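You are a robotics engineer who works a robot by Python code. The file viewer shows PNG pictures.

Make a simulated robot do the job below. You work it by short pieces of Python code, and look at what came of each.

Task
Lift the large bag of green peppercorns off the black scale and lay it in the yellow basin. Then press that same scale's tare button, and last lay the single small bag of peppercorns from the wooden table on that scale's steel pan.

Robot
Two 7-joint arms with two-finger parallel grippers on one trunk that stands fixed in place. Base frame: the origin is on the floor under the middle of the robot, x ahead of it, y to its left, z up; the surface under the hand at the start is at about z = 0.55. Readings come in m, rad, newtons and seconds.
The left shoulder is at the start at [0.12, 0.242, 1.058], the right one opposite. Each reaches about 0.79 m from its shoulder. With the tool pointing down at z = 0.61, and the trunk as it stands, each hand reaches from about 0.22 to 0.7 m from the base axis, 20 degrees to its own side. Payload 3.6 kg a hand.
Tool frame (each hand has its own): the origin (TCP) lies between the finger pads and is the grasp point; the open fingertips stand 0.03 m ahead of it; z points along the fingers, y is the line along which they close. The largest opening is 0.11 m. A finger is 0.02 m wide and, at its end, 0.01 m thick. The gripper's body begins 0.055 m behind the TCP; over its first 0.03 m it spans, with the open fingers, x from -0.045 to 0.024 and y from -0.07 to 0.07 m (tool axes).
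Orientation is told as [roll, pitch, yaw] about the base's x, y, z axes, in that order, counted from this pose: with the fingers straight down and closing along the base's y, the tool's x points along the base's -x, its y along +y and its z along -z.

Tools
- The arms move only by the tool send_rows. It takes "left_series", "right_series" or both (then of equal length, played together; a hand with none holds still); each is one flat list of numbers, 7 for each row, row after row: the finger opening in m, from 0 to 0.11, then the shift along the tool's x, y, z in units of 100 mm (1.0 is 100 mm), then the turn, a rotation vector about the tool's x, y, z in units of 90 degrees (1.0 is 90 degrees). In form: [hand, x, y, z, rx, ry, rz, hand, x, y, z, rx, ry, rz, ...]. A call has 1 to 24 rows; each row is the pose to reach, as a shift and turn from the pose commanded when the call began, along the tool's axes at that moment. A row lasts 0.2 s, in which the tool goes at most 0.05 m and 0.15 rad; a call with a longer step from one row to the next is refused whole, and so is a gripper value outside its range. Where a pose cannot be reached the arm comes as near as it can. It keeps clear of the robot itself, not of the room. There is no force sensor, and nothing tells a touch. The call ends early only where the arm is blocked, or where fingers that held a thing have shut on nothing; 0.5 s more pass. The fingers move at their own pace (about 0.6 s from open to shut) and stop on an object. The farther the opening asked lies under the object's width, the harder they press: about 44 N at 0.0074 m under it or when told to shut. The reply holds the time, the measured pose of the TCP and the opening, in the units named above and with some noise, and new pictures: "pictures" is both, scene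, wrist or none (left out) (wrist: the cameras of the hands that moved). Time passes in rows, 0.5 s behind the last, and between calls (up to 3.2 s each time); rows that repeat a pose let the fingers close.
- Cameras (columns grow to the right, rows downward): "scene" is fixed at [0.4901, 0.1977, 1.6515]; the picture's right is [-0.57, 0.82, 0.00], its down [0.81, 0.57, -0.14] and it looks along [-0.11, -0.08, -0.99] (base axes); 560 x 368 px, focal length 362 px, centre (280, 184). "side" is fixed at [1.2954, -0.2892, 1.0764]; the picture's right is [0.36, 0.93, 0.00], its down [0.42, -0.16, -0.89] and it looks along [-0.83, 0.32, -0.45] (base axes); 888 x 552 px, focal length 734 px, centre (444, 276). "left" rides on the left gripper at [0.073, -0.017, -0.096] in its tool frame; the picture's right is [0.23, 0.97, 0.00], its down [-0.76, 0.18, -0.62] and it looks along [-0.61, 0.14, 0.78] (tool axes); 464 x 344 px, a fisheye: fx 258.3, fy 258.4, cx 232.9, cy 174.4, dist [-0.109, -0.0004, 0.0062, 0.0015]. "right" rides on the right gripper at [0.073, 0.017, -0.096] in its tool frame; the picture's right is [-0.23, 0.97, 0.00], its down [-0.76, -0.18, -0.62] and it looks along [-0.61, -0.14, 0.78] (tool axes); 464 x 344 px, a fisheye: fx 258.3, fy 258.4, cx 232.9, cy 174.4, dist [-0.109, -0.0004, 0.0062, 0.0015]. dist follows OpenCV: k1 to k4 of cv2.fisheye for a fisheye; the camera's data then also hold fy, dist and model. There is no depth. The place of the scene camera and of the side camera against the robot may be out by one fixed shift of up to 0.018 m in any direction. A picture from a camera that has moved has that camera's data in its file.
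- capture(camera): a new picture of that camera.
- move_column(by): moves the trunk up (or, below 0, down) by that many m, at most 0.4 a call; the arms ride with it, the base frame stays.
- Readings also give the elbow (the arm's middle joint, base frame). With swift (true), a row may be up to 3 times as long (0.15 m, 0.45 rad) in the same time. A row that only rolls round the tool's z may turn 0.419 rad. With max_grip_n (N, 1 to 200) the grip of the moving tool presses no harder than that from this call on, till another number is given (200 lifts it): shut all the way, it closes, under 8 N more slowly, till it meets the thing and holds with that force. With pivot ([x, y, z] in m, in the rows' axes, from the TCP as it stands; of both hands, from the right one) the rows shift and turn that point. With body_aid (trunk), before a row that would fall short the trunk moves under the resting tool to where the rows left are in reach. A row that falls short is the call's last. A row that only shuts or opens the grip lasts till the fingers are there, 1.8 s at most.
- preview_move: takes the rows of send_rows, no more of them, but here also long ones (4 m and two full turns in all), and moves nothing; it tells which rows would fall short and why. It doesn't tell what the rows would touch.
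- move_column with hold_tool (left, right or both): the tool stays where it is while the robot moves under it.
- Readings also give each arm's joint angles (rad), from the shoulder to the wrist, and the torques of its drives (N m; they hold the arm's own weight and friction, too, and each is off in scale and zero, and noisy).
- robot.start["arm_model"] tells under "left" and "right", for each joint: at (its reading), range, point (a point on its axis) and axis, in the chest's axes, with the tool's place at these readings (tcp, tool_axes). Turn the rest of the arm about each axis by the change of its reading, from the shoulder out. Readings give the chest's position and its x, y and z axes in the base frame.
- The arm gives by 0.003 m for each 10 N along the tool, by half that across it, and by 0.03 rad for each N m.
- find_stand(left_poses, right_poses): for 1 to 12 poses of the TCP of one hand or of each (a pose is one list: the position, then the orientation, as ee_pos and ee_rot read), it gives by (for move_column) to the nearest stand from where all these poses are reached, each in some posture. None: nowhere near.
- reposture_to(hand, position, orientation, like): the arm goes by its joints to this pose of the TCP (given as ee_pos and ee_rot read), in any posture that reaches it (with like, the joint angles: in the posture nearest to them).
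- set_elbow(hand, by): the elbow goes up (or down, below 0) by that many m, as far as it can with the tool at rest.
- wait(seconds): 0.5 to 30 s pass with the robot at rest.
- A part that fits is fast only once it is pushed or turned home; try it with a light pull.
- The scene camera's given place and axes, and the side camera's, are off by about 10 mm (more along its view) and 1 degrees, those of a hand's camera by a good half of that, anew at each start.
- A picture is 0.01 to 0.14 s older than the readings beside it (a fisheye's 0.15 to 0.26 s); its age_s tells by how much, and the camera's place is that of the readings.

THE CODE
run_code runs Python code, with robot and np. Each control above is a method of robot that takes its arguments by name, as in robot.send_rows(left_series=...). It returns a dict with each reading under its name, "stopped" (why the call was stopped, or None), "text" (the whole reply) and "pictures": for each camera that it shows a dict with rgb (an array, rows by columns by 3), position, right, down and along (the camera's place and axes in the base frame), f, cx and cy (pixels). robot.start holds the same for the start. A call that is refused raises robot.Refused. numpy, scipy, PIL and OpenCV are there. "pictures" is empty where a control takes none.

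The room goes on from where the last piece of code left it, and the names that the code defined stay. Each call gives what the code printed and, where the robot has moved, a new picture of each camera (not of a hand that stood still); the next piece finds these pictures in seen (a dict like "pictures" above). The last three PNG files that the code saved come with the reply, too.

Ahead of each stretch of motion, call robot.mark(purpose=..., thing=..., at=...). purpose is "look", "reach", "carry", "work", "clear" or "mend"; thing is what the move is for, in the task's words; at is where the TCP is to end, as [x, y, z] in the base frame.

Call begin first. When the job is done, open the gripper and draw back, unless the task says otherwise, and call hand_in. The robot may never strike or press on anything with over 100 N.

Request:
begin()

```text
The code runs in /workdir/runs/start0.
time: 0.0
left_ee_pos: [0.3854, 0.3451, 0.7954]
left_ee_rot: [0.0, -0.001, 0.002]
left_grip_width: 0.1099
left_joint angles: [0.737, 1.372, -0.654, 2.318, 1.913, -1.887, 1.459]
left_joint torques: [6.06, 9.66, 6.98, 1.76, 0.16, -0.05, 0.03]
left_elbow: [0.1768, 0.5426, 0.9941]
right_ee_pos: [0.5281, -0.0075, 0.8218]
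right_ee_rot: [0.0, 0.0, 0.002]
right_grip_width: 0.1098
right_joint angles: [1.71, 0.215, -1.527, 1.539, 2.053, -1.923, 1.943]
right_joint torques: [15.79, -1.1, 3.81, 0.38, 0.1, -0.14, -0.28]
right_elbow: [0.4303, -0.2803, 1.0135]
trunk travel left (down, up): [-0.177, 0.587]
chest position: [0.1024, -0.0009, 1.0638]
chest axes: [[0.96, 0.0003, -0.28], [-0.0004, 1.0, -0.0002], [0.28, 0.0003, 0.96]]
at 0 s; pictures: scene, right, left, side
```

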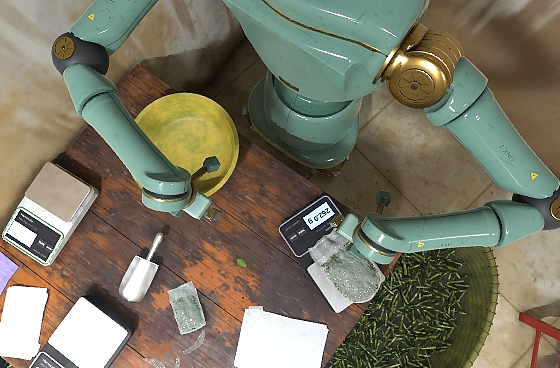

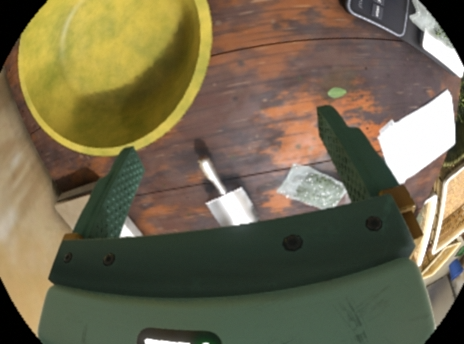

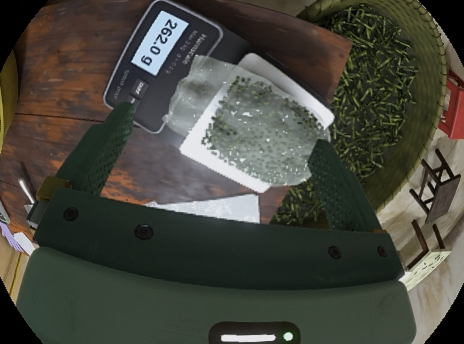

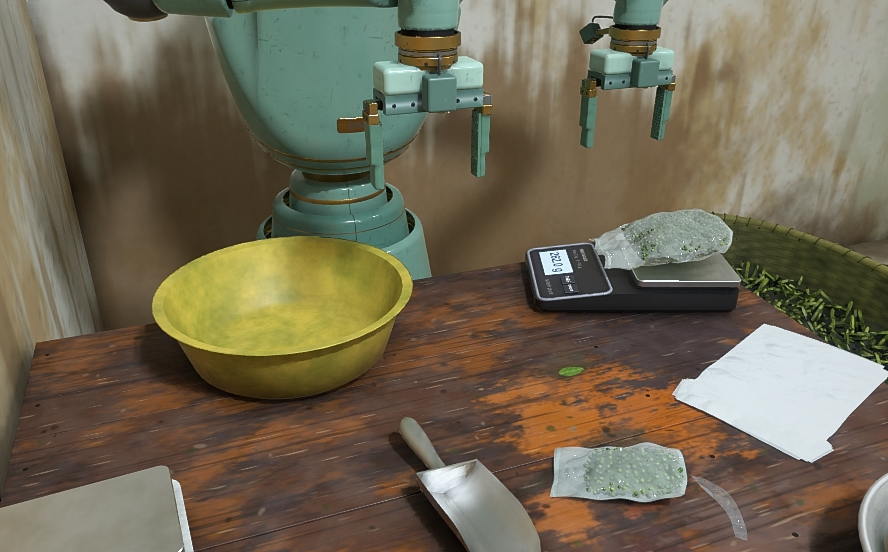

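```python
from PIL import Image
import cv2
S=robot.start
print(S.keys())
for k,p in S['pictures'].items():
    print(k,{a:(b if a!='rgb' else b.shape) for a,b in p.items()})
print(S['arm_model'])
def crop(p,box,s,name):
    im=Image.fromarray(p['rgb'] if isinstance(p,dict) else p).crop(box)
    im=im.resize((int(im.width*s),int(im.height*s)),Image.BICUBIC); im.save(name)
P=S['pictures']
crop(P['side'],(500,180,780,340),4,'a.png')
crop(P['left'],(80,0,360,210),4,'b.png')
crop(P['scene'],(260,180,420,330),6,'c.png')
```

```text
dict_keys(['stopped', 'text', 'time', 'left_ee_pos', 'left_ee_rot', 'left_grip_width', 'left_joint angles', 'left_joint torques', 'left_elbow', 'right_ee_pos', 'right_ee_rot', 'right_grip_width', 'right_joint angles', 'right_joint torques', 'right_elbow', 'trunk travel left (down, up)', 'chest position', 'chest axes', 'pictures', 'arm_model'])
scene {'position': array([0.4901, 0.1977, 1.6515]), 'right': array([-0.5713,  0.8207,  0.    ]), 'down': array([ 0.8131,  0.566 , -0.136 ]), 'along': array([-0.1117, -0.0777, -0.9907]), 'f': 361.9, 'cx': 280.0, 'cy': 184.0, 'age_s': 0.092, 'rgb': (368, 560, 3)}
right {'position': array([0.4554, 0.0093, 0.9187]), 'right': array([ 0.2254,  0.9743, -0.0021]), 'down': array([ 0.7617, -0.1749,  0.6239]), 'along': array([ 0.6075, -0.1423, -0.7814]), 'f': 258.3, 'cx': 232.9, 'cy': 174.4, 'fy': 258.4, 'dist': array([-0.109 , -0.0004,  0.0062,  0.0015]), 'model': 'fisheye', 'age_s': 0.202, 'rgb': (344, 464, 3)}
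left {'position': array([0.3132, 0.3285, 0.8884]), 'right': array([-2.302e-01,  9.731e-01,  9.000e-04]), 'down': array([0.7627, 0.1799, 0.6213]), 'along': array([ 0.6044,  0.1437, -0.7836]), 'f': 258.3, 'cx': 232.9, 'cy': 174.4, 'fy': 258.4, 'dist': array([-0.109 , -0.0004,  0.0062,  0.0015]), 'model': 'fisheye', 'age_s': 0.19, 'rgb': (344, 464, 3)}
side {'position': array([ 1.2954, -0.2892,  1.0764]), 'right': array([0.3574, 0.9339, 0.    ]), 'down': array([ 0.4216, -0.1614, -0.8923]), 'along': array([-0.8334,  0.3189, -0.4514]), 'f': 734.5, 'cx': 444.0, 'cy': 276.0, 'age_s': 0.1, 'rgb': (552, 888, 3)}
{'left': {'at': [0.73618, 1.372, -0.6538, 2.31745, 1.91271, -1.886, 1.45892], 'range': [[-1.15192, 2.96706], [-0.40143, 2.56563], [-2.56563, 2.56563], [0.03491, 2.51327], [-2.86234, 2.86234], [-2.86234, 2.86234], [-3.00197, 3.00197]], 'point': [[0.0193, 0.1735, 0.0002], [0.0193, 0.2415, 0.0002], [0.0317, 0.3333, -0.0135], [0.0895, 0.5439, -0.0428], [0.1705, 0.493, -0.0287], [0.2949, 0.3453, 0.004], [0.3103, 0.3453, -0.0488]], 'axis': [[0.0, -1.0, -0.0002], [0.7406, -0.0001, 0.672], [-0.1327, -0.9803, 0.1462], [0.0725, -0.1567, -0.985], [-0.6353, 0.754, -0.1667], [-0.966, -0.0977, 0.2392], [-0.28, -0.0002, 0.96]], 'slides': [False, False, False, False, False, False, False], 'tcp': [0.3481, 0.3454, -0.1784], 'tool_axes': [[-0.96, -0.0011, -0.28], [-0.0011, 1.0, -0.0001], [0.28, 0.0002, -0.96]]}, 'right': {'at': [1.71095, 0.21537, -1.52681, 1.53955, 2.05181, -1.92318, 1.94168], 'range': [[-1.15192, 2.96706], [-0.40143, 2.56563], [-2.56563, 2.56563], [0.03491, 2.51327], [-2.86234, 2.86234], [-2.86234, 2.86234], [-3.00197, 3.00197]], 'point': [[0.0193, -0.1739, 0.0001], [0.0193, -0.2419, 0.0001], [0.1098, -0.2619, 0.0129], [0.327, -0.2801, 0.045], [0.3767, -0.1979, 0.0561], [0.4228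, -0.0082, 0.0714], [0.4382, -0.0082, 0.0186]], 'axis': [[0.0, -1.0, -0.0002], [0.1403, 0.0002, -0.9901], [0.9673, -0.2136, 0.137], [-0.1495, -0.0431, 0.9878], [0.2353, 0.9688, 0.0779], [0.9148, 0.3145, -0.2534], [0.2809, 0.0, -0.9597]], 'slides': [False, False, False, False, False, False, False], 'tcp': [0.4762, -0.0082, -0.111], 'tool_axes': [[-0.9597, -0.0007, -0.2809], [-0.0007, 1.0, -0.0002], [0.2809, 0.0, -0.9597]]}}
at 0 s; pictures: a.png, b.png, c.png
```

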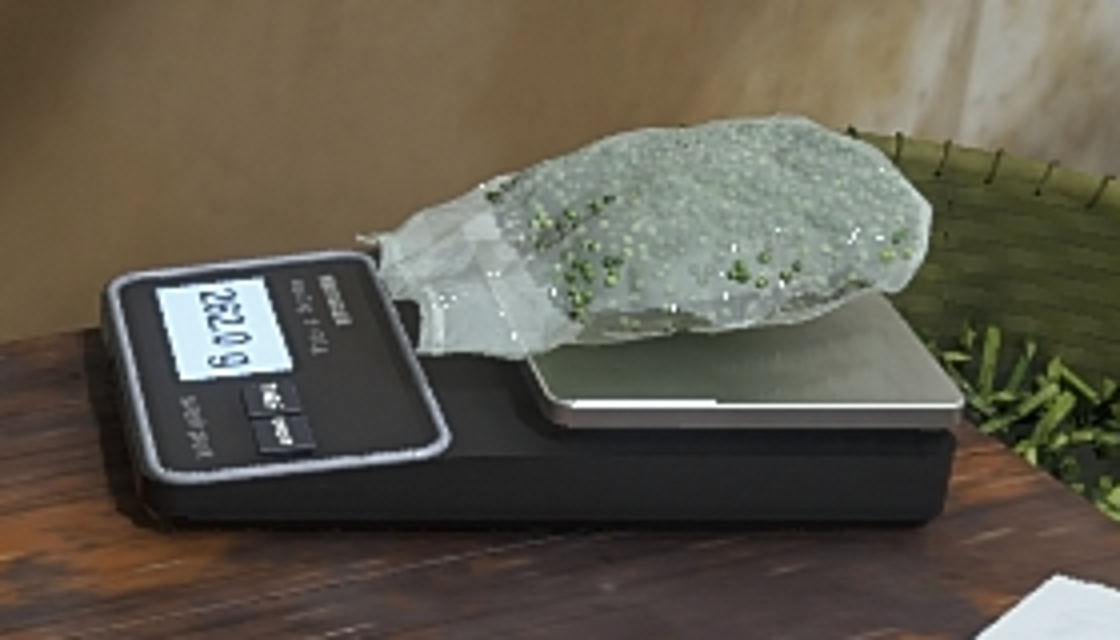

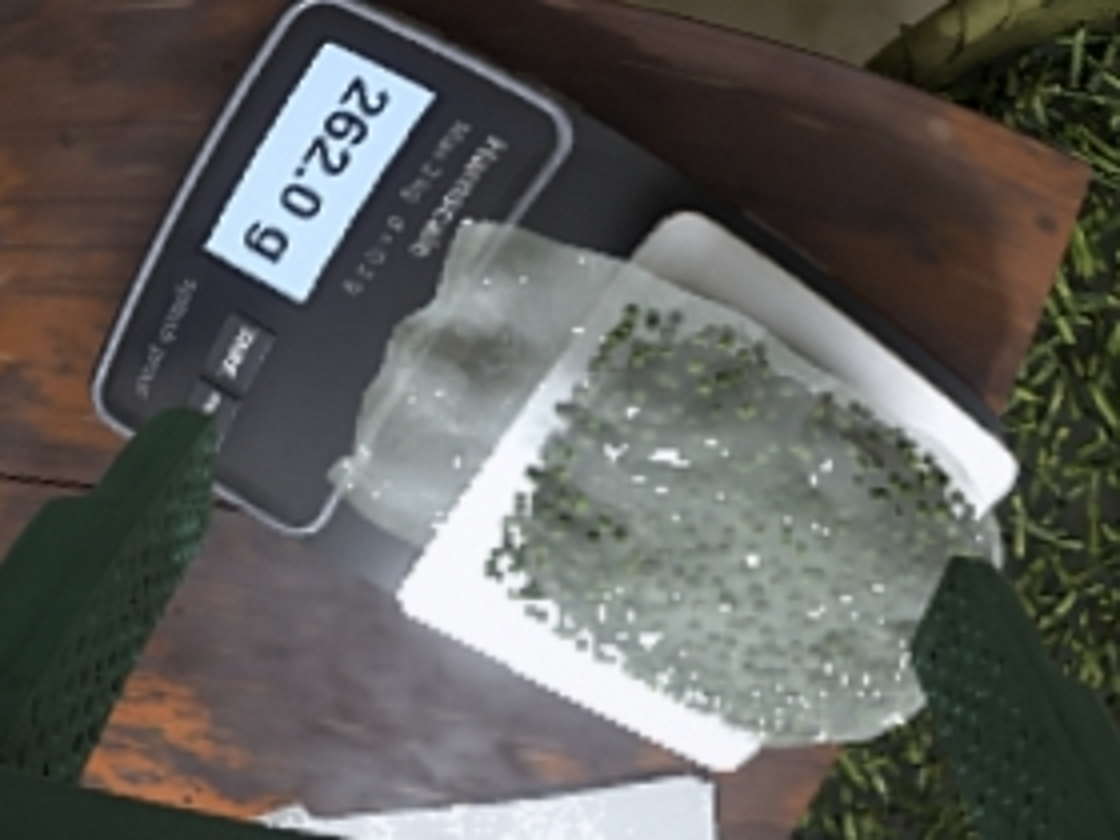

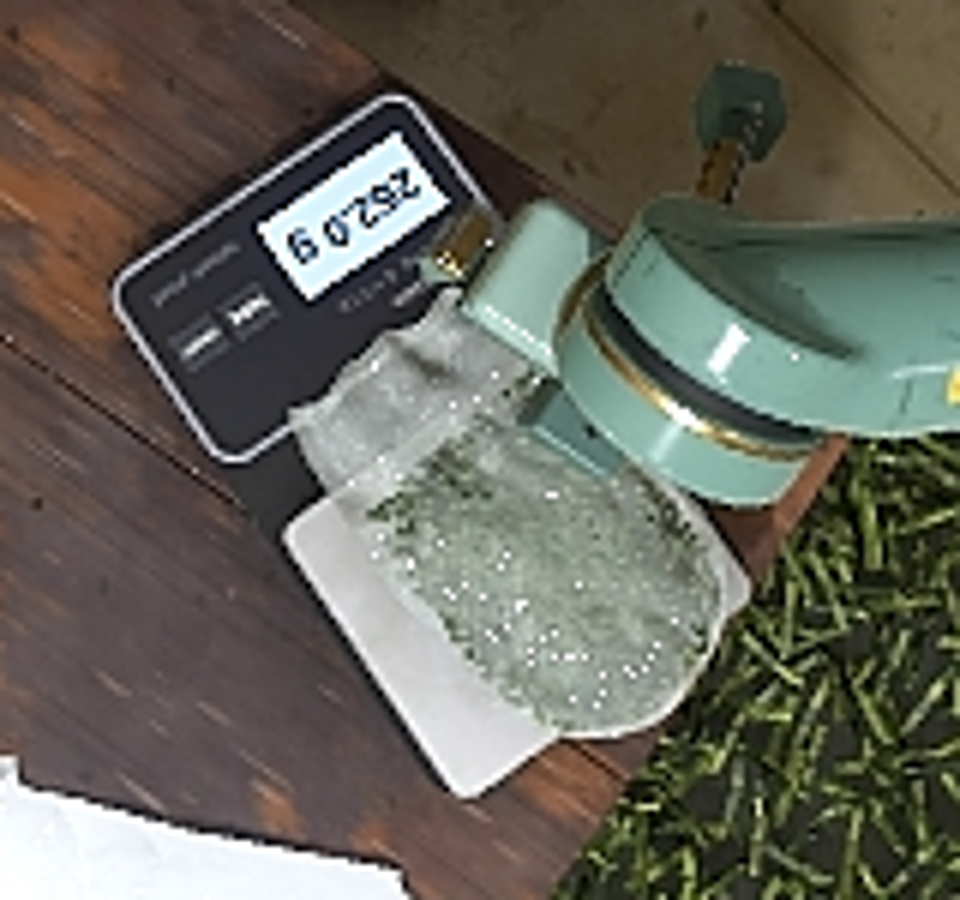

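```python
crop(P['scene'],(0,50,420,368),3,'a.png')
crop(P['right'],(0,0,464,260),3,'b.png')
crop(P['side'],(380,300,888,552),2.5,'c.png')
```

```text
at 0 s; pictures: a.png, b.png, c.png
```

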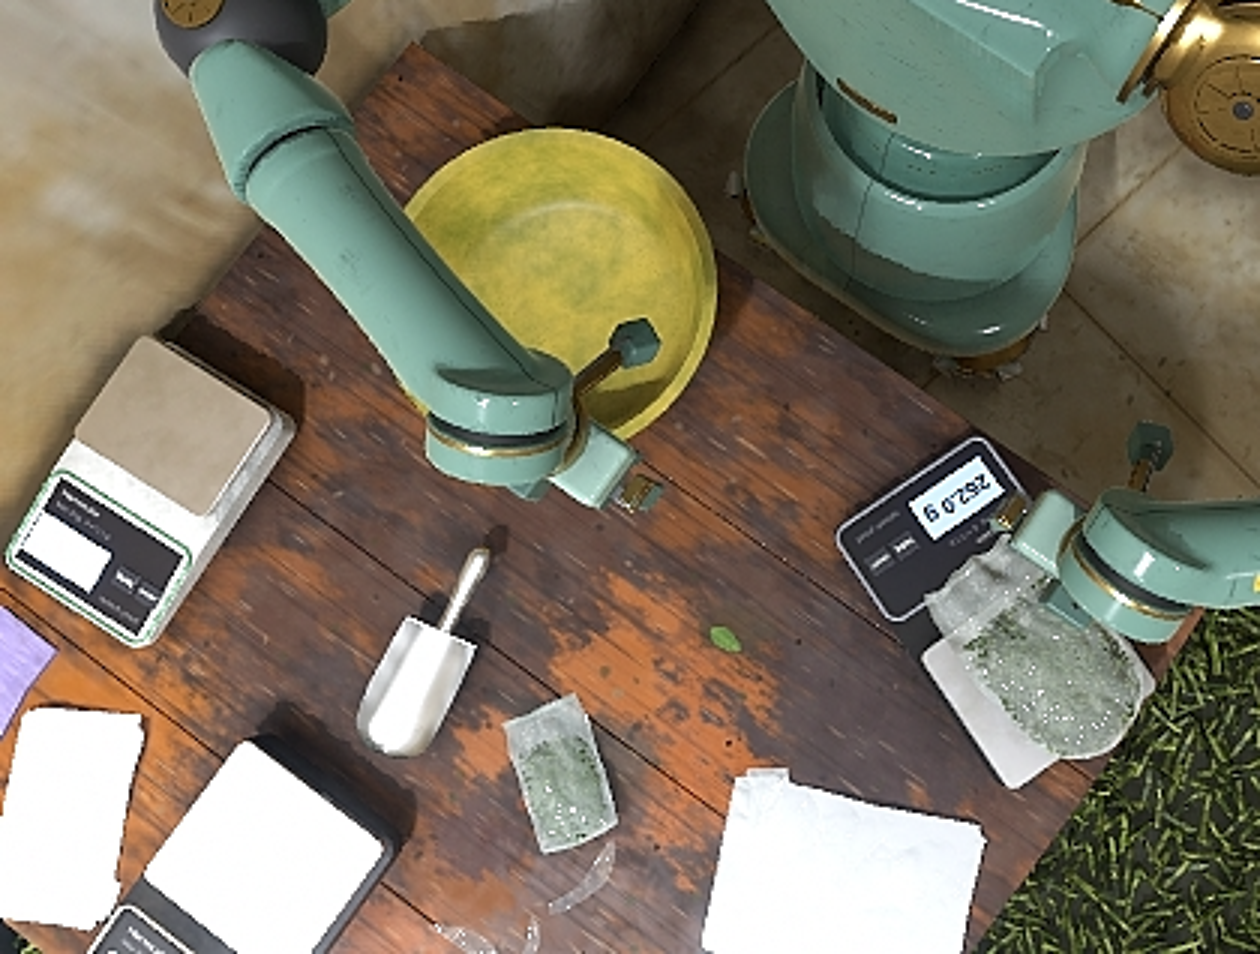

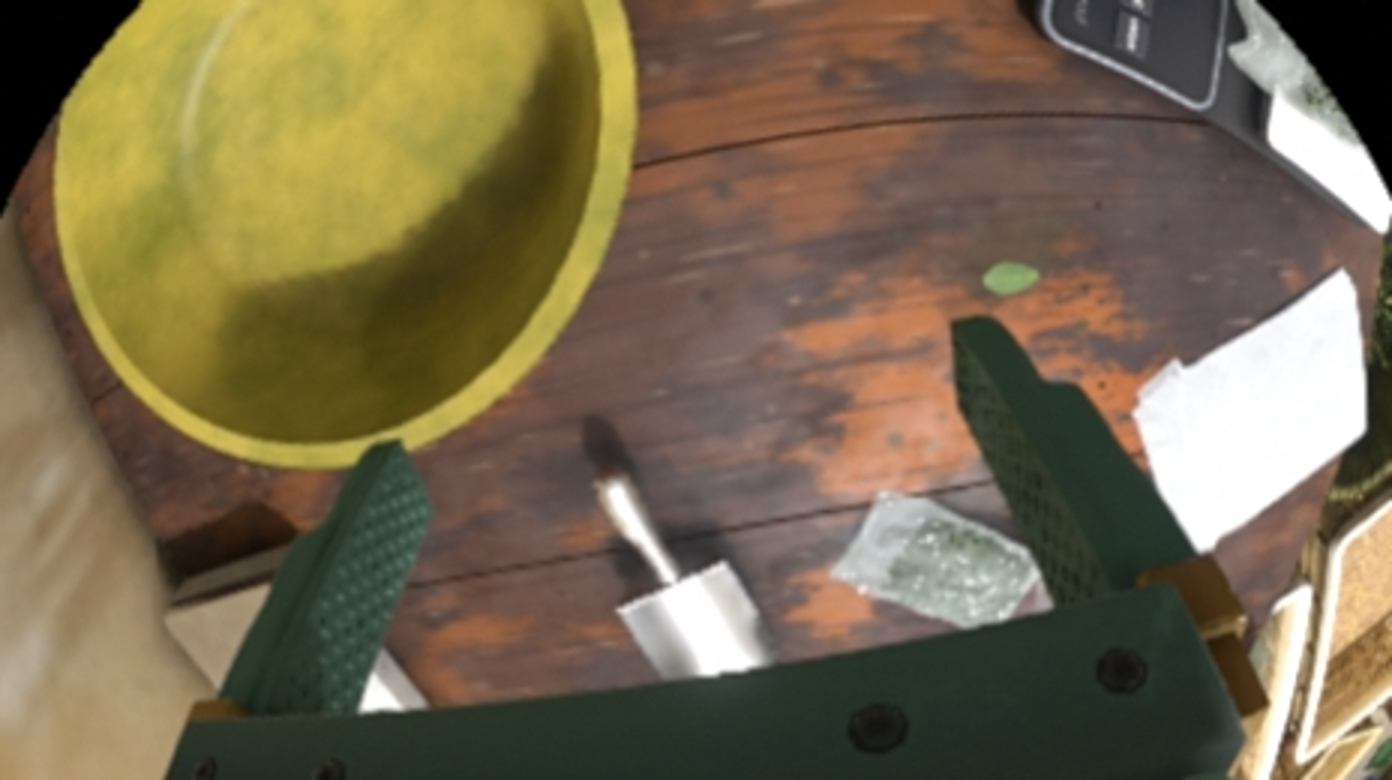

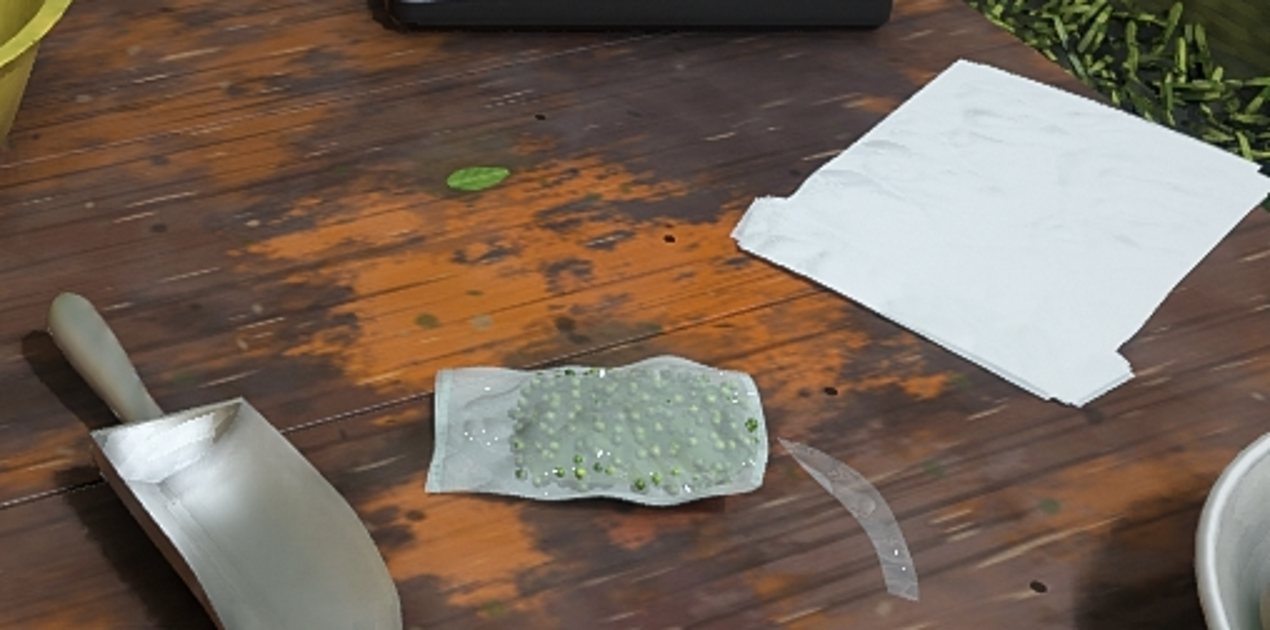

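```python
from scipy.spatial.transform import Rotation as Rot
from scipy.optimize import least_squares
from PIL import ImageDraw
def camR(p):
    R=np.stack([p['right'],p['down'],p['along']],1).astype(float)
    U,_,V=np.linalg.svd(R); return U@V
def proj(p,X,R=None,C=None):
    R=camR(p) if R is None else R; C=np.array(p['position']) if C is None else C
    X=np.atleast_2d(X); c=(X-C)@R
    if p.get('model')=='fisheye':
        r=np.hypot(c[:,0],c[:,1]); th=np.arctan2(r,c[:,2]); k=p['dist']
        td=th*(1+k[0]*th**2+k[1]*th**4+k[2]*th**6+k[3]*th**8)
        return np.stack([p['cx']+p['f']*td*c[:,0]/r,p['cy']+p['fy']*td*c[:,1]/r],1)
    return np.stack([p['cx']+p['f']*c[:,0]/c[:,2],p['cy']+p['f']*c[:,1]/c[:,2]],1)
def ray(p,uv,R=None):
    R=camR(p) if R is None else R
    x=(uv[0]-p['cx'])/p['f']; y=(uv[1]-p['cy'])/p.get('fy',p['f'])
    if p.get('model')=='fisheye':
        td=np.hypot(x,y); th=td; k=p['dist']
        for _ in range(50): th=td/(1+k[0]*th**2+k[1]*th**4+k[2]*th**6+k[3]*th**8)
        d=np.array([np.sin(th)*x/td,np.sin(th)*y/td,np.cos(th)])
    else: d=np.array([x,y,1.]); d/=np.linalg.norm(d)
    return R@d
R0=np.diag([-1.,1,-1])
def toolR(rpy): return Rot.from_euler('xyz',rpy).as_matrix()@R0
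def overlay(p,box,s,name,pts=(),R=None,C=None,lines=()):
    im=Image.fromarray(p['rgb']).crop(box); im=im.resize((int(im.width*s),int(im.height*s)),Image.BICUBIC)
    d=ImageDraw.Draw(im)
    for X in pts:
        u=(proj(p,X,R,C)[0]-box[:2])*s; d.ellipse([u[0]-2,u[1]-2,u[0]+2,u[1]+2],fill='red')
    for L in lines:
        u=(proj(p,np.array(L),R,C)-box[:2])*s; d.line([tuple(a) for a in u],fill='magenta')
    im.save(name)
def tips(r,h):
    T=toolR(r[h+'_ee_rot']); c=np.array(r[h+'_ee_pos']); w=r[h+'_grip_width']/2
    return [c+T@np.array([x,sg*(w+t),0.03]) for sg in(-1,1) for x in(-.01,.01) for t in(0,.01)]
overlay(P['side'],(340,60,700,210),4,'a.png',tips(S,'left')+tips(S,'right'))
overlay(P['left'],(40,70,400,240),4,'b.png',tips(S,'left'))
overlay(P['right'],(60,70,420,240),4,'c.png',tips(S,'right'))
```

```text
at 0 s; pictures: a.png, b.png, c.png
```

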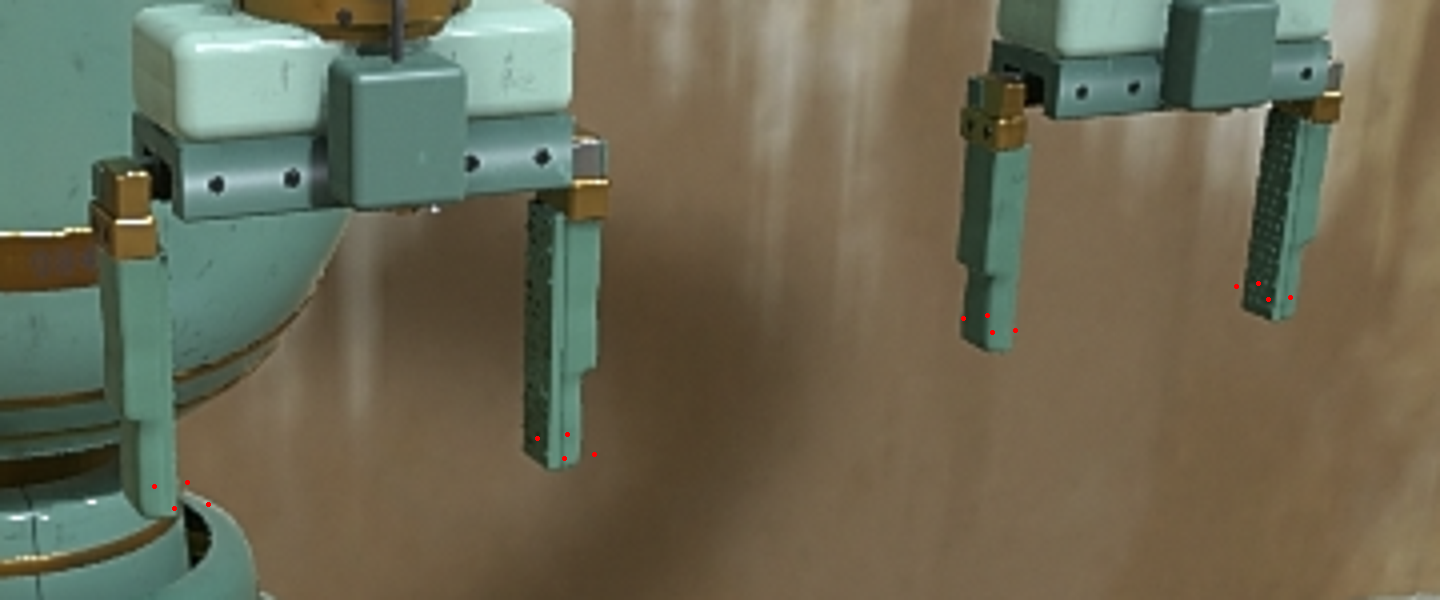

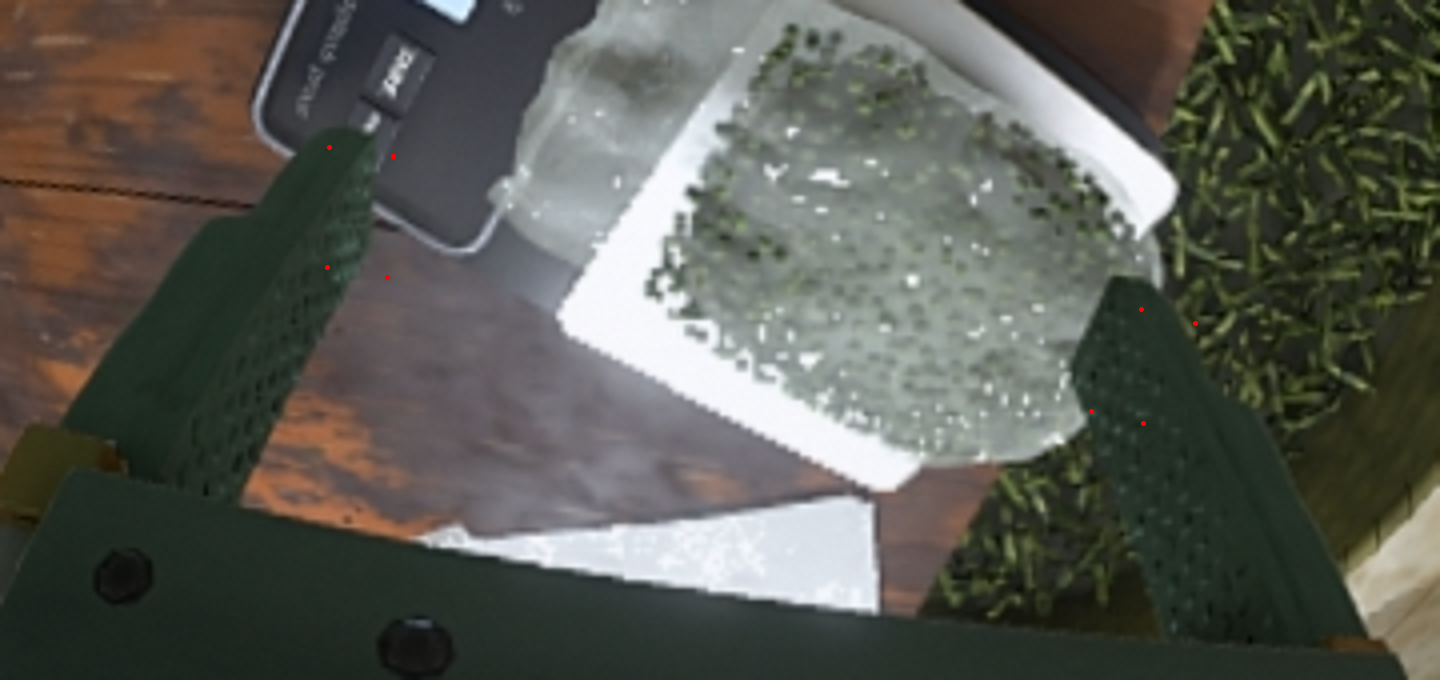

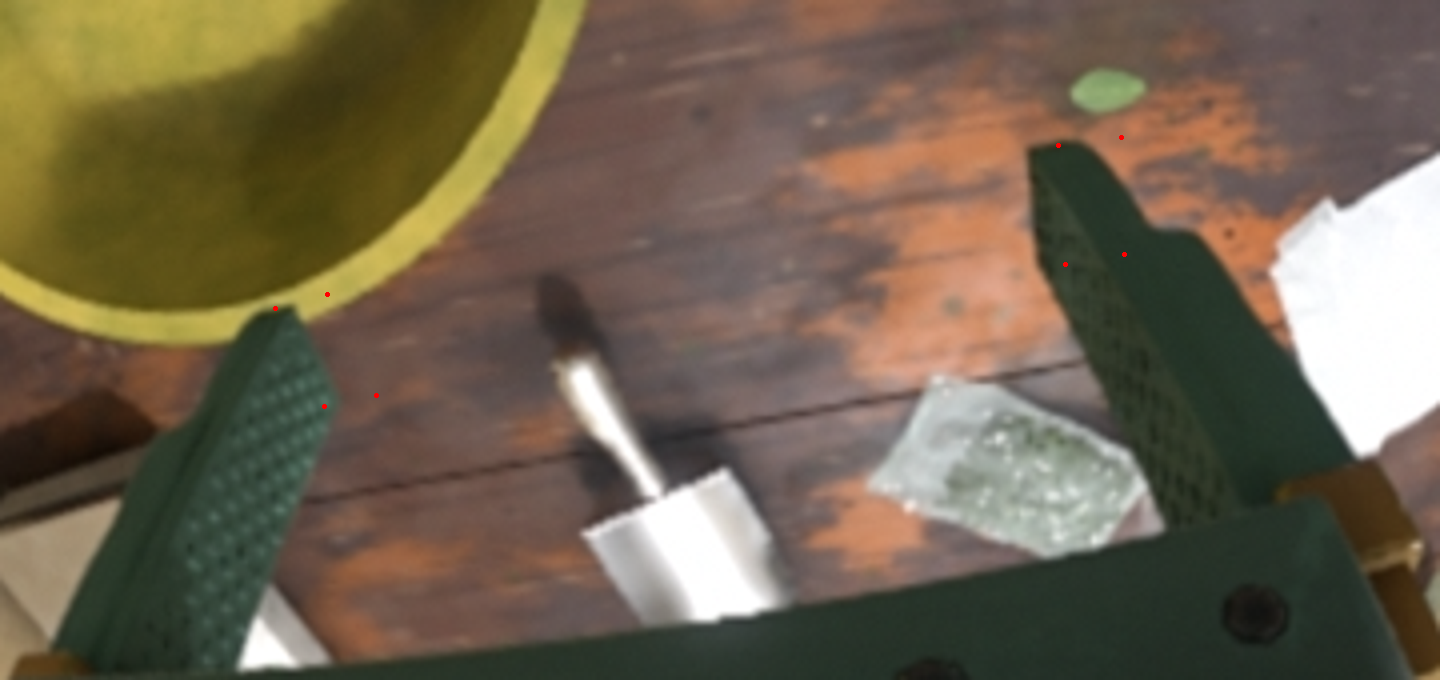

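```python
def U(o,s): return lambda u,v:(o[0]+u/s,o[1]+v/s)
sA=U((500,180),4); lB=U((80,0),4); cC=U((260,180),6); c3=U((0,50),3); r3=U((0,0),3); s25=U((380,300),2.5)
sF=U((340,60),4); lF=U((40,70),4); rF=U((60,70),4)
OBS=[] # name, cam, pic, uv, sigma
def add(name,pics=P,sig=0.7,**kw):
    for c,uv in kw.items(): OBS.append((name,c,pics[c],np.array(uv,float),sig))
add('D1',left=lB(327,42),scene=cC(401,130),side=sA(156,289),sig=.5)
add('D2',left=lB(436,94),scene=cC(449,205),side=sA(264,277),sig=.5)
add('D3',left=lB(303,304),scene=cC(307,301),side=sA(294,370),sig=.5)
add('D4',left=lB(204,248),scene=cC(257,226),side=sA(180,381),sig=.5)
add('tare',left=lB(240,352),scene=cC(249,311),side=sA(268,396),sig=.5)
add('key2',scene=cC(201,344),side=sA(281,432),right=r3(1131,35))
add('pan1',left=lB(396,598),scene=cC(283,533),side=sA(555,405),right=r3(1268,137),sig=1.2)
add('pan2',left=lB(728,774),scene=cC(464,801),side=sA(965,405),sig=1.2)
add('pan3',left=lB(1020,465),scene=cC(752,597),sig=1.5)
add('leaf',scene=c3(725,638),right=r3(1010,278),side=s25(478,178))
add('paper1',scene=c3(980,824),side=s25(961,60),right=r3(1342,268),left=lB(705,776),sig=1.2)
add('paper2',scene=c3(787,769),side=s25(757,198),right=r3(1176,359),sig=1.5)
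add('sb1',scene=c3(503,722),side=s25(427,492),right=r3(831,573))
add('sb2',scene=c3(574,694),side=s25(437,370),right=r3(882,491))
add('sc1',scene=c3(408,616),side=s25(91,432),right=r3(617,609))
add('sc2',scene=c3(477,646),side=s25(242,398),right=r3(724,560))
add('tc',scene=c3(414,42),side=(36,343),sig=1.2)
add('dot1',scene=cC(37,503),side=s25(540,117),right=r3(1099,205))
add('dot2',side=s25(669,239),right=r3(1102,385))
KNOWN={}
def tp(r,h,v): return np.array(r[h+'_ee_pos'])+toolR(r[h+'_ee_rot'])@np.array(v)
for h,sg,uv in [('right',-1,(160,517)),('right',1,(565,468)),('left',-1,(1001,351)),('left',1,(1282,321))]:
    n=f'f{h}{sg}'; KNOWN[n]=tp(S,h,[-.01,sg*.06,.03]); add(n,side=sF(*uv),sig=1)
for h,F,L in [('left',lF,[(378,135),(368,243),(1113,277),(1070,372)]),('right',rF,[(293,305),(339,402),(1028,148),(1037,262)])]:
    for (x,sg),uv in zip([(.0095,-1),(-.0095,-1),(.0095,1),(-.0095,1)],L):
        n=f'g{h}{x}{sg}'; KNOWN[n]=tp(S,h,[x,sg*.055,.03]); add(n,sig=1.2,**{h:F(*uv)})
CAMS=['scene','side','left','right']
OFF={c:np.zeros(6) for c in CAMS}
def cam(c,p,o=None):
    o=OFF[c] if o is None else o; R=camR(p)
    return R@Rot.from_rotvec(o[3:]).as_matrix(), np.array(p['position'])+R@o[:3]
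def tri(obs):
    A=np.zeros((3,3));b=np.zeros(3)
    for c,p,uv in obs:
        R,C=cam(c,p); d=ray(p,uv,R); M=np.eye(3)-np.outer(d,d); A+=M;b+=M@C
    return np.linalg.solve(A,b)
def onz(c,p,uv,z):
    R,C=cam(c,p); d=ray(p,uv,R); return C+d*(z-C[2])/d[2]
TABLE=['tc','dot1','dot2','leaf']
def bundle(verbose=True):
    names=sorted({o[0] for o in OBS}-set(KNOWN))
    X0=[tri([(c,p,uv) for n,c,p,uv,s in OBS if n==m]) for m in names]
    x0=np.concatenate([OFF[c] for c in CAMS]+X0+[[.55]])
    def res(x):
        o={c:x[6*i:6*i+6] for i,c in enumerate(CAMS)}
        X=dict(zip(names,x[24:-1].reshape(-1,3))); X.update(KNOWN); r=[]
        for n,c,p,uv,s in OBS:
            R,C=cam(c,p,o[c]); r+=list((proj(p,X[n],R,C)[0]-uv)/s)
        for c in CAMS:
            sp,sr=(.013,.015) if c in('scene','side') else (.005,.009)
            r+=list(o[c][:3]/sp)+list(o[c][3:]/sr)
        r+=[(X[n][2]-x[-1])/.001 for n in TABLE]+[(x[-1]-.55)/.008]
        return np.array(r)
    sol=least_squares(res,x0,loss='soft_l1',f_scale=2,x_scale=.01)
    x=sol.x; sd=np.sqrt(np.diag(np.linalg.inv(sol.jac.T@sol.jac)))
    for i,c in enumerate(CAMS): OFF[c]=x[6*i:6*i+6]
    X=dict(zip(names,x[24:-1].reshape(-1,3)))
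    if verbose:
        print({c:OFF[c].round(4) for c in CAMS},'table',x[-1],sd[-1])
        r=res(x)
        for j,n in enumerate(names+list(KNOWN)):
            print(n,(X[n].round(4),sd[24+3*j:27+3*j].round(4)) if n in X else '',[(o[1],(r[2*i:2*i+2]*o[4]).round(1).tolist()) for i,o in enumerate(OBS) if o[0]==n])
    return X
np.set_printoptions(suppress=True)
X=bundle()
```

```text
{'scene': array([-0.0007,  0.0031,  0.024 ,  0.0098, -0.0008, -0.0057]), 'side': array([ 0.0098,  0.0046,  0.022 ,  0.0131, -0.0039, -0.0045]), 'left': array([ 0.0025,  0.0035, -0.0023, -0.0123,  0.0066,  0.0062]), 'right': array([ 0.0053, -0.0006,  0.0018,  0.0028,  0.001 ,  0.0031])} table 0.5510303810971718 0.0016752629869290952
D1 (array([0.3299, 0.2491, 0.5785]), array([0.0015, 0.0011, 0.0019])) [('left', [-0.1, -0.4]), ('scene', [-0.4, 0.5]), ('side', [0.2, -0.0])]
D2 (array([0.3452, 0.2885, 0.584 ]), array([0.0015, 0.0011, 0.0019])) [('left', [0.1, 0.2]), ('scene', [0.2, -0.0]), ('side', [-0.2, -0.0])]
D3 (array([0.4222, 0.2585, 0.5826]), array([0.0015, 0.0011, 0.0017])) [('left', [0.2, 0.2]), ('scene', [0.1, -0.0]), ('side', [-0.3, -0.0])]
D4 (array([0.4068, 0.219 , 0.5778]), array([0.0015, 0.0012, 0.0017])) [('left', [0.1, 0.1]), ('scene', [0.0, 0.2]), ('side', [-0.2, -0.1])]
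dot1 (array([0.5755, 0.2086, 0.5512]), array([0.0018, 0.0015, 0.0017])) [('scene', [0.2, -0.0]), ('side', [0.1, 0.1]), ('right', [-0.2, -0.0])]
dot2 (array([0.692 , 0.2089, 0.5508]), array([0.0022, 0.0018, 0.0018])) [('side', [0.2, -0.2]), ('right', [-0.4, 0.0])]
key2 (array([0.4686, 0.2271, 0.5839]), array([0.0018, 0.0015, 0.0018])) [('scene', [-0.5, -0.2]), ('side', [-0.0, 0.2]), ('right', [0.5, -0.3])]
leaf (array([0.6151, 0.1486, 0.5512]), array([0.0019, 0.0014, 0.0017])) [('scene', [0.0, 0.3]), ('right', [0.1, -0.1]), ('side', [-0.2, 0.1])]
pan1 (array([0.5161, 0.3071, 0.6034]), array([0.0019, 0.0017, 0.002 ])) [('left', [0.5, 0.4]), ('scene', [-0.0, -0.6]), ('side', [-0.3, -0.0]), ('right', [-0.3, 0.3])]
pan2 (array([0.5682, 0.4408, 0.6045]), array([0.0021, 0.0021, 0.0022])) [('left', [0.3, 0.1]), ('scene', [-0.4, -0.2]), ('side', [-0.0, 0.0])]
pan3 (array([0.4171, 0.5019, 0.5964]), array([0.0035, 0.0055, 0.0098])) [('left', [0.1, -0.0]), ('scene', [-0.2, 0.0])]
paper1 (array([0.6147, 0.4488, 0.5576]), array([0.0023, 0.0025, 0.0025])) [('scene', [0.8, 0.9]), ('side', [-1.3, 0.9]), ('right', [1.7, -0.1]), ('left', [-0.0, 0.7])]
paper2 (array([0.6795, 0.2682, 0.552 ]), array([0.0027, 0.0026, 0.0028])) [('scene', [-0.1, 0.1]), ('side', [0.1, -0.1]), ('right', [-0.1, -0.1])]
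sb1 (array([0.8013, 0.0212, 0.549 ]), array([0.0029, 0.0016, 0.0021])) [('scene', [0.4, 0.2]), ('side', [0.1, -0.0]), ('right', [-0.6, 0.1])]
sb2 (array([0.7399, 0.0591, 0.5518]), array([0.0025, 0.0015, 0.0019])) [('scene', [-0.1, -0.4]), ('side', [0.7, -0.1]), ('right', [-1.0, -0.1])]
sc1 (array([ 0.7648, -0.1061,  0.5883]), array([0.0028, 0.0015, 0.0019])) [('scene', [0.0, -0.2]), ('side', [-0.3, 0.0]), ('right', [0.8, 0.1])]
sc2 (array([ 0.7525, -0.0384,  0.575 ]), array([0.0027, 0.0014, 0.0019])) [('scene', [0.3, -0.1]), ('side', [-0.3, 0.1]), ('right', [0.4, 0.2])]
tare (array([0.4412, 0.2379, 0.5839]), array([0.0015, 0.0012, 0.0016])) [('left', [-0.3, -0.1]), ('scene', [0.1, -0.4]), ('side', [0.5, 0.1])]
tc (array([ 0.3062, -0.4852,  0.5509]), array([0.0051, 0.0046, 0.0019])) [('scene', [-0.9, -0.5]), ('side', [0.3, -0.1])]
fright-1  [('side', [0.8, 0.2])]
fright1  [('side', [-0.4, 0.4])]
fleft-1  [('side', [0.2, -0.4])]
fleft1  [('side', [0.3, -0.8])]
gleft0.0095-1  [('left', [-0.5, -0.8])]
gleft-0.0095-1  [('left', [0.7, 0.5])]
gleft0.00951  [('left', [-0.0, -0.3])]
gleft-0.00951  [('left', [-0.6, 0.4])]
gright0.0095-1  [('right', [-0.1, -0.1])]
gright-0.0095-1  [('right', [0.3, -0.4])]
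gright0.00951  [('right', [0.0, -0.1])]
gright-0.00951  [('right', [0.0, 0.4])]
at 0 s; pictures: none, as the robot has not moved
```

```python
def ortho(c,p,z,xr,yr,res=.0004,grid=.02):
    xs=np.arange(xr[0],xr[1],res); ys=np.arange(yr[0],yr[1],res)
    G=np.stack(np.meshgrid(xs,ys,indexing='ij')+(np.full((len(xs),len(ys)),z),) if isinstance(np.meshgrid(xs,ys),tuple) else np.meshgrid(xs,ys,indexing='ij')+[np.full((len(xs),len(ys)),z)],-1)
    uv=proj(p,G.reshape(-1,3),*cam(c,p)).reshape(len(xs),len(ys),2).astype(np.float32)-.5
    im=Image.fromarray(cv2.remap(p['rgb'],uv[...,0],uv[...,1],cv2.INTER_CUBIC)); d=ImageDraw.Draw(im,'RGBA')
    for x in np.arange(np.ceil(xr[0]/grid)*grid,xr[1],grid):
        d.line([0,(x-xr[0])/res,im.width,(x-xr[0])/res],fill=(255,0,0,70)); d.text((0,(x-xr[0])/res),f'{x:.2f}',fill='yellow')
    for y in np.arange(np.ceil(yr[0]/grid)*grid,yr[1],grid):
        d.line([(y-yr[0])/res,0,(y-yr[0])/res,im.height],fill=(255,0,0,70)); d.text(((y-yr[0])/res,0),f'{y:.2f}',fill='yellow')
    return im
def hcat(ims,name):
    W=sum(i.width for i in ims);H=max(i.height for i in ims);o=Image.new('RGB',(W,H));x=0
    for i in ims:o.paste(i,(x,0));x+=i.width
    o.save(name)
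hcat([ortho(c,P[c],.628,(.32,.6),(.26,.54)) for c in('scene','left')],'a.png')
hcat([ortho(c,P[c],.56,(.70,.88),(0,.18)) for c in('scene','right','side')],'b.png')
# basin rim
rim={'side':[(152,305),(412,284),(300,236),(270,355),(200,348),(360,335),(200,255),(380,249)],
 'scene':[c3(560,127),c3(718,290),c3(405,205),c3(628,440),c3(672,175)],
 'right':[r3(55,190),r3(320,470),r3(637,80),r3(545,360),r3(130,390)]}
def rr(x): return [np.linalg.norm(onz(c,P[c],uv,x[2])[:2]-x[:2])-x[3] for c in rim for uv in rim[c]]
s=least_squares(rr,[.45,-.15,.65,.15]); print(s.x,np.round(s.fun,4))
print('bag tip',tri([('left',P['left'],lB(466,221)),('side',P['side'],sA(360,238))]), tri([('left',P['left'],lB(331,472)),('side',P['side'],sA(418,352)),('scene',P['scene'],cC(289,412))]))
print('bag cluster',tri([('left',P['left'],lB(493,568)),('side',P['side'],sA(578,312)),('scene',P['scene'],cC(372,514))]))
```

```text
[ 0.44161247 -0.16778554  0.64398902  0.15928248] [ 0.0003 -0.0017  0.0027  0.0026  0.002  -0.0005  0.007  -0.0008 -0.0001
 -0.0025  0.0021  0.0007 -0.0015 -0.0075 -0.0012  0.0004  0.0018 -0.0037]
bag tip [0.37972878 0.30886217 0.61185797] [0.47009977 0.2795816  0.60743016]
bag cluster [0.48613576 0.33547957 0.62130195]
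at 0 s; pictures: a.png, b.png
```

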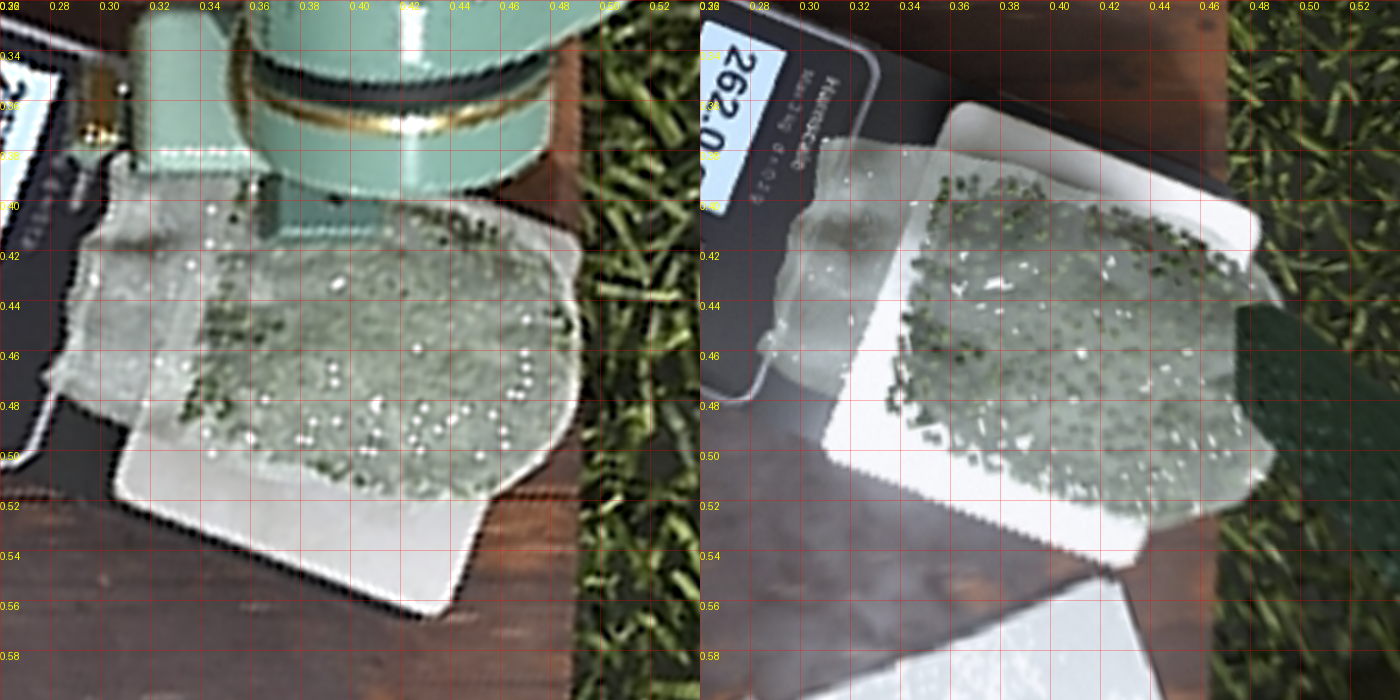

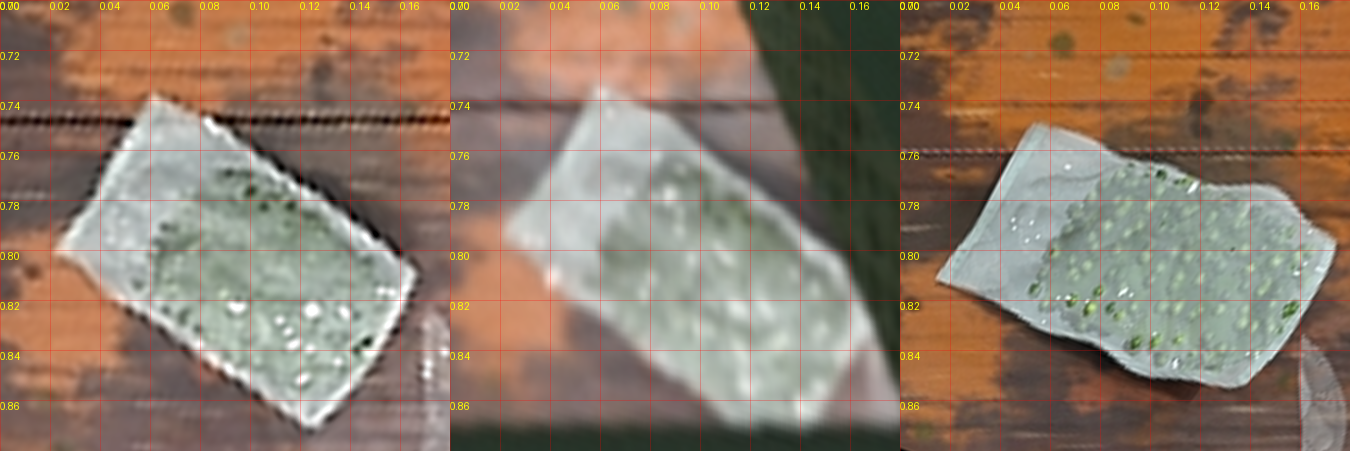

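```python
def avg(c,n=4):
    ps=[robot.capture(camera=c)['pictures'][c] for _ in range(n)]
    p=dict(ps[0]); p['rgb']=np.mean([q['rgb'] for q in ps],0).round().astype(np.uint8)
    for k in('position','right','down','along'): p[k]=np.mean([q[k] for q in ps],0)
    return p
A={c:avg(c) for c in('left','side','scene')}
print(A['left']['position'],A['left']['along'])
def cropL(p,box,s,name,g=1):
    a=(255*(p['rgb']/255.)**g).astype(np.uint8)
    im=Image.fromarray(a).crop(box); im=im.resize((int(im.width*s),int(im.height*s)),Image.LANCZOS)
    if name: im.save(name)
    return im
cropL(A['side'],(580,195,750,300),8,'a.png')
cropL(A['left'],(150,40,350,200),6,'b.png')
cropL(A['scene'],(295,215,395,320),9,'c.png')
```

```text
[0.3132 0.3285 0.8884] [ 0.6044  0.1437 -0.7836]
at 0 s; pictures: a.png, b.png, c.png
```

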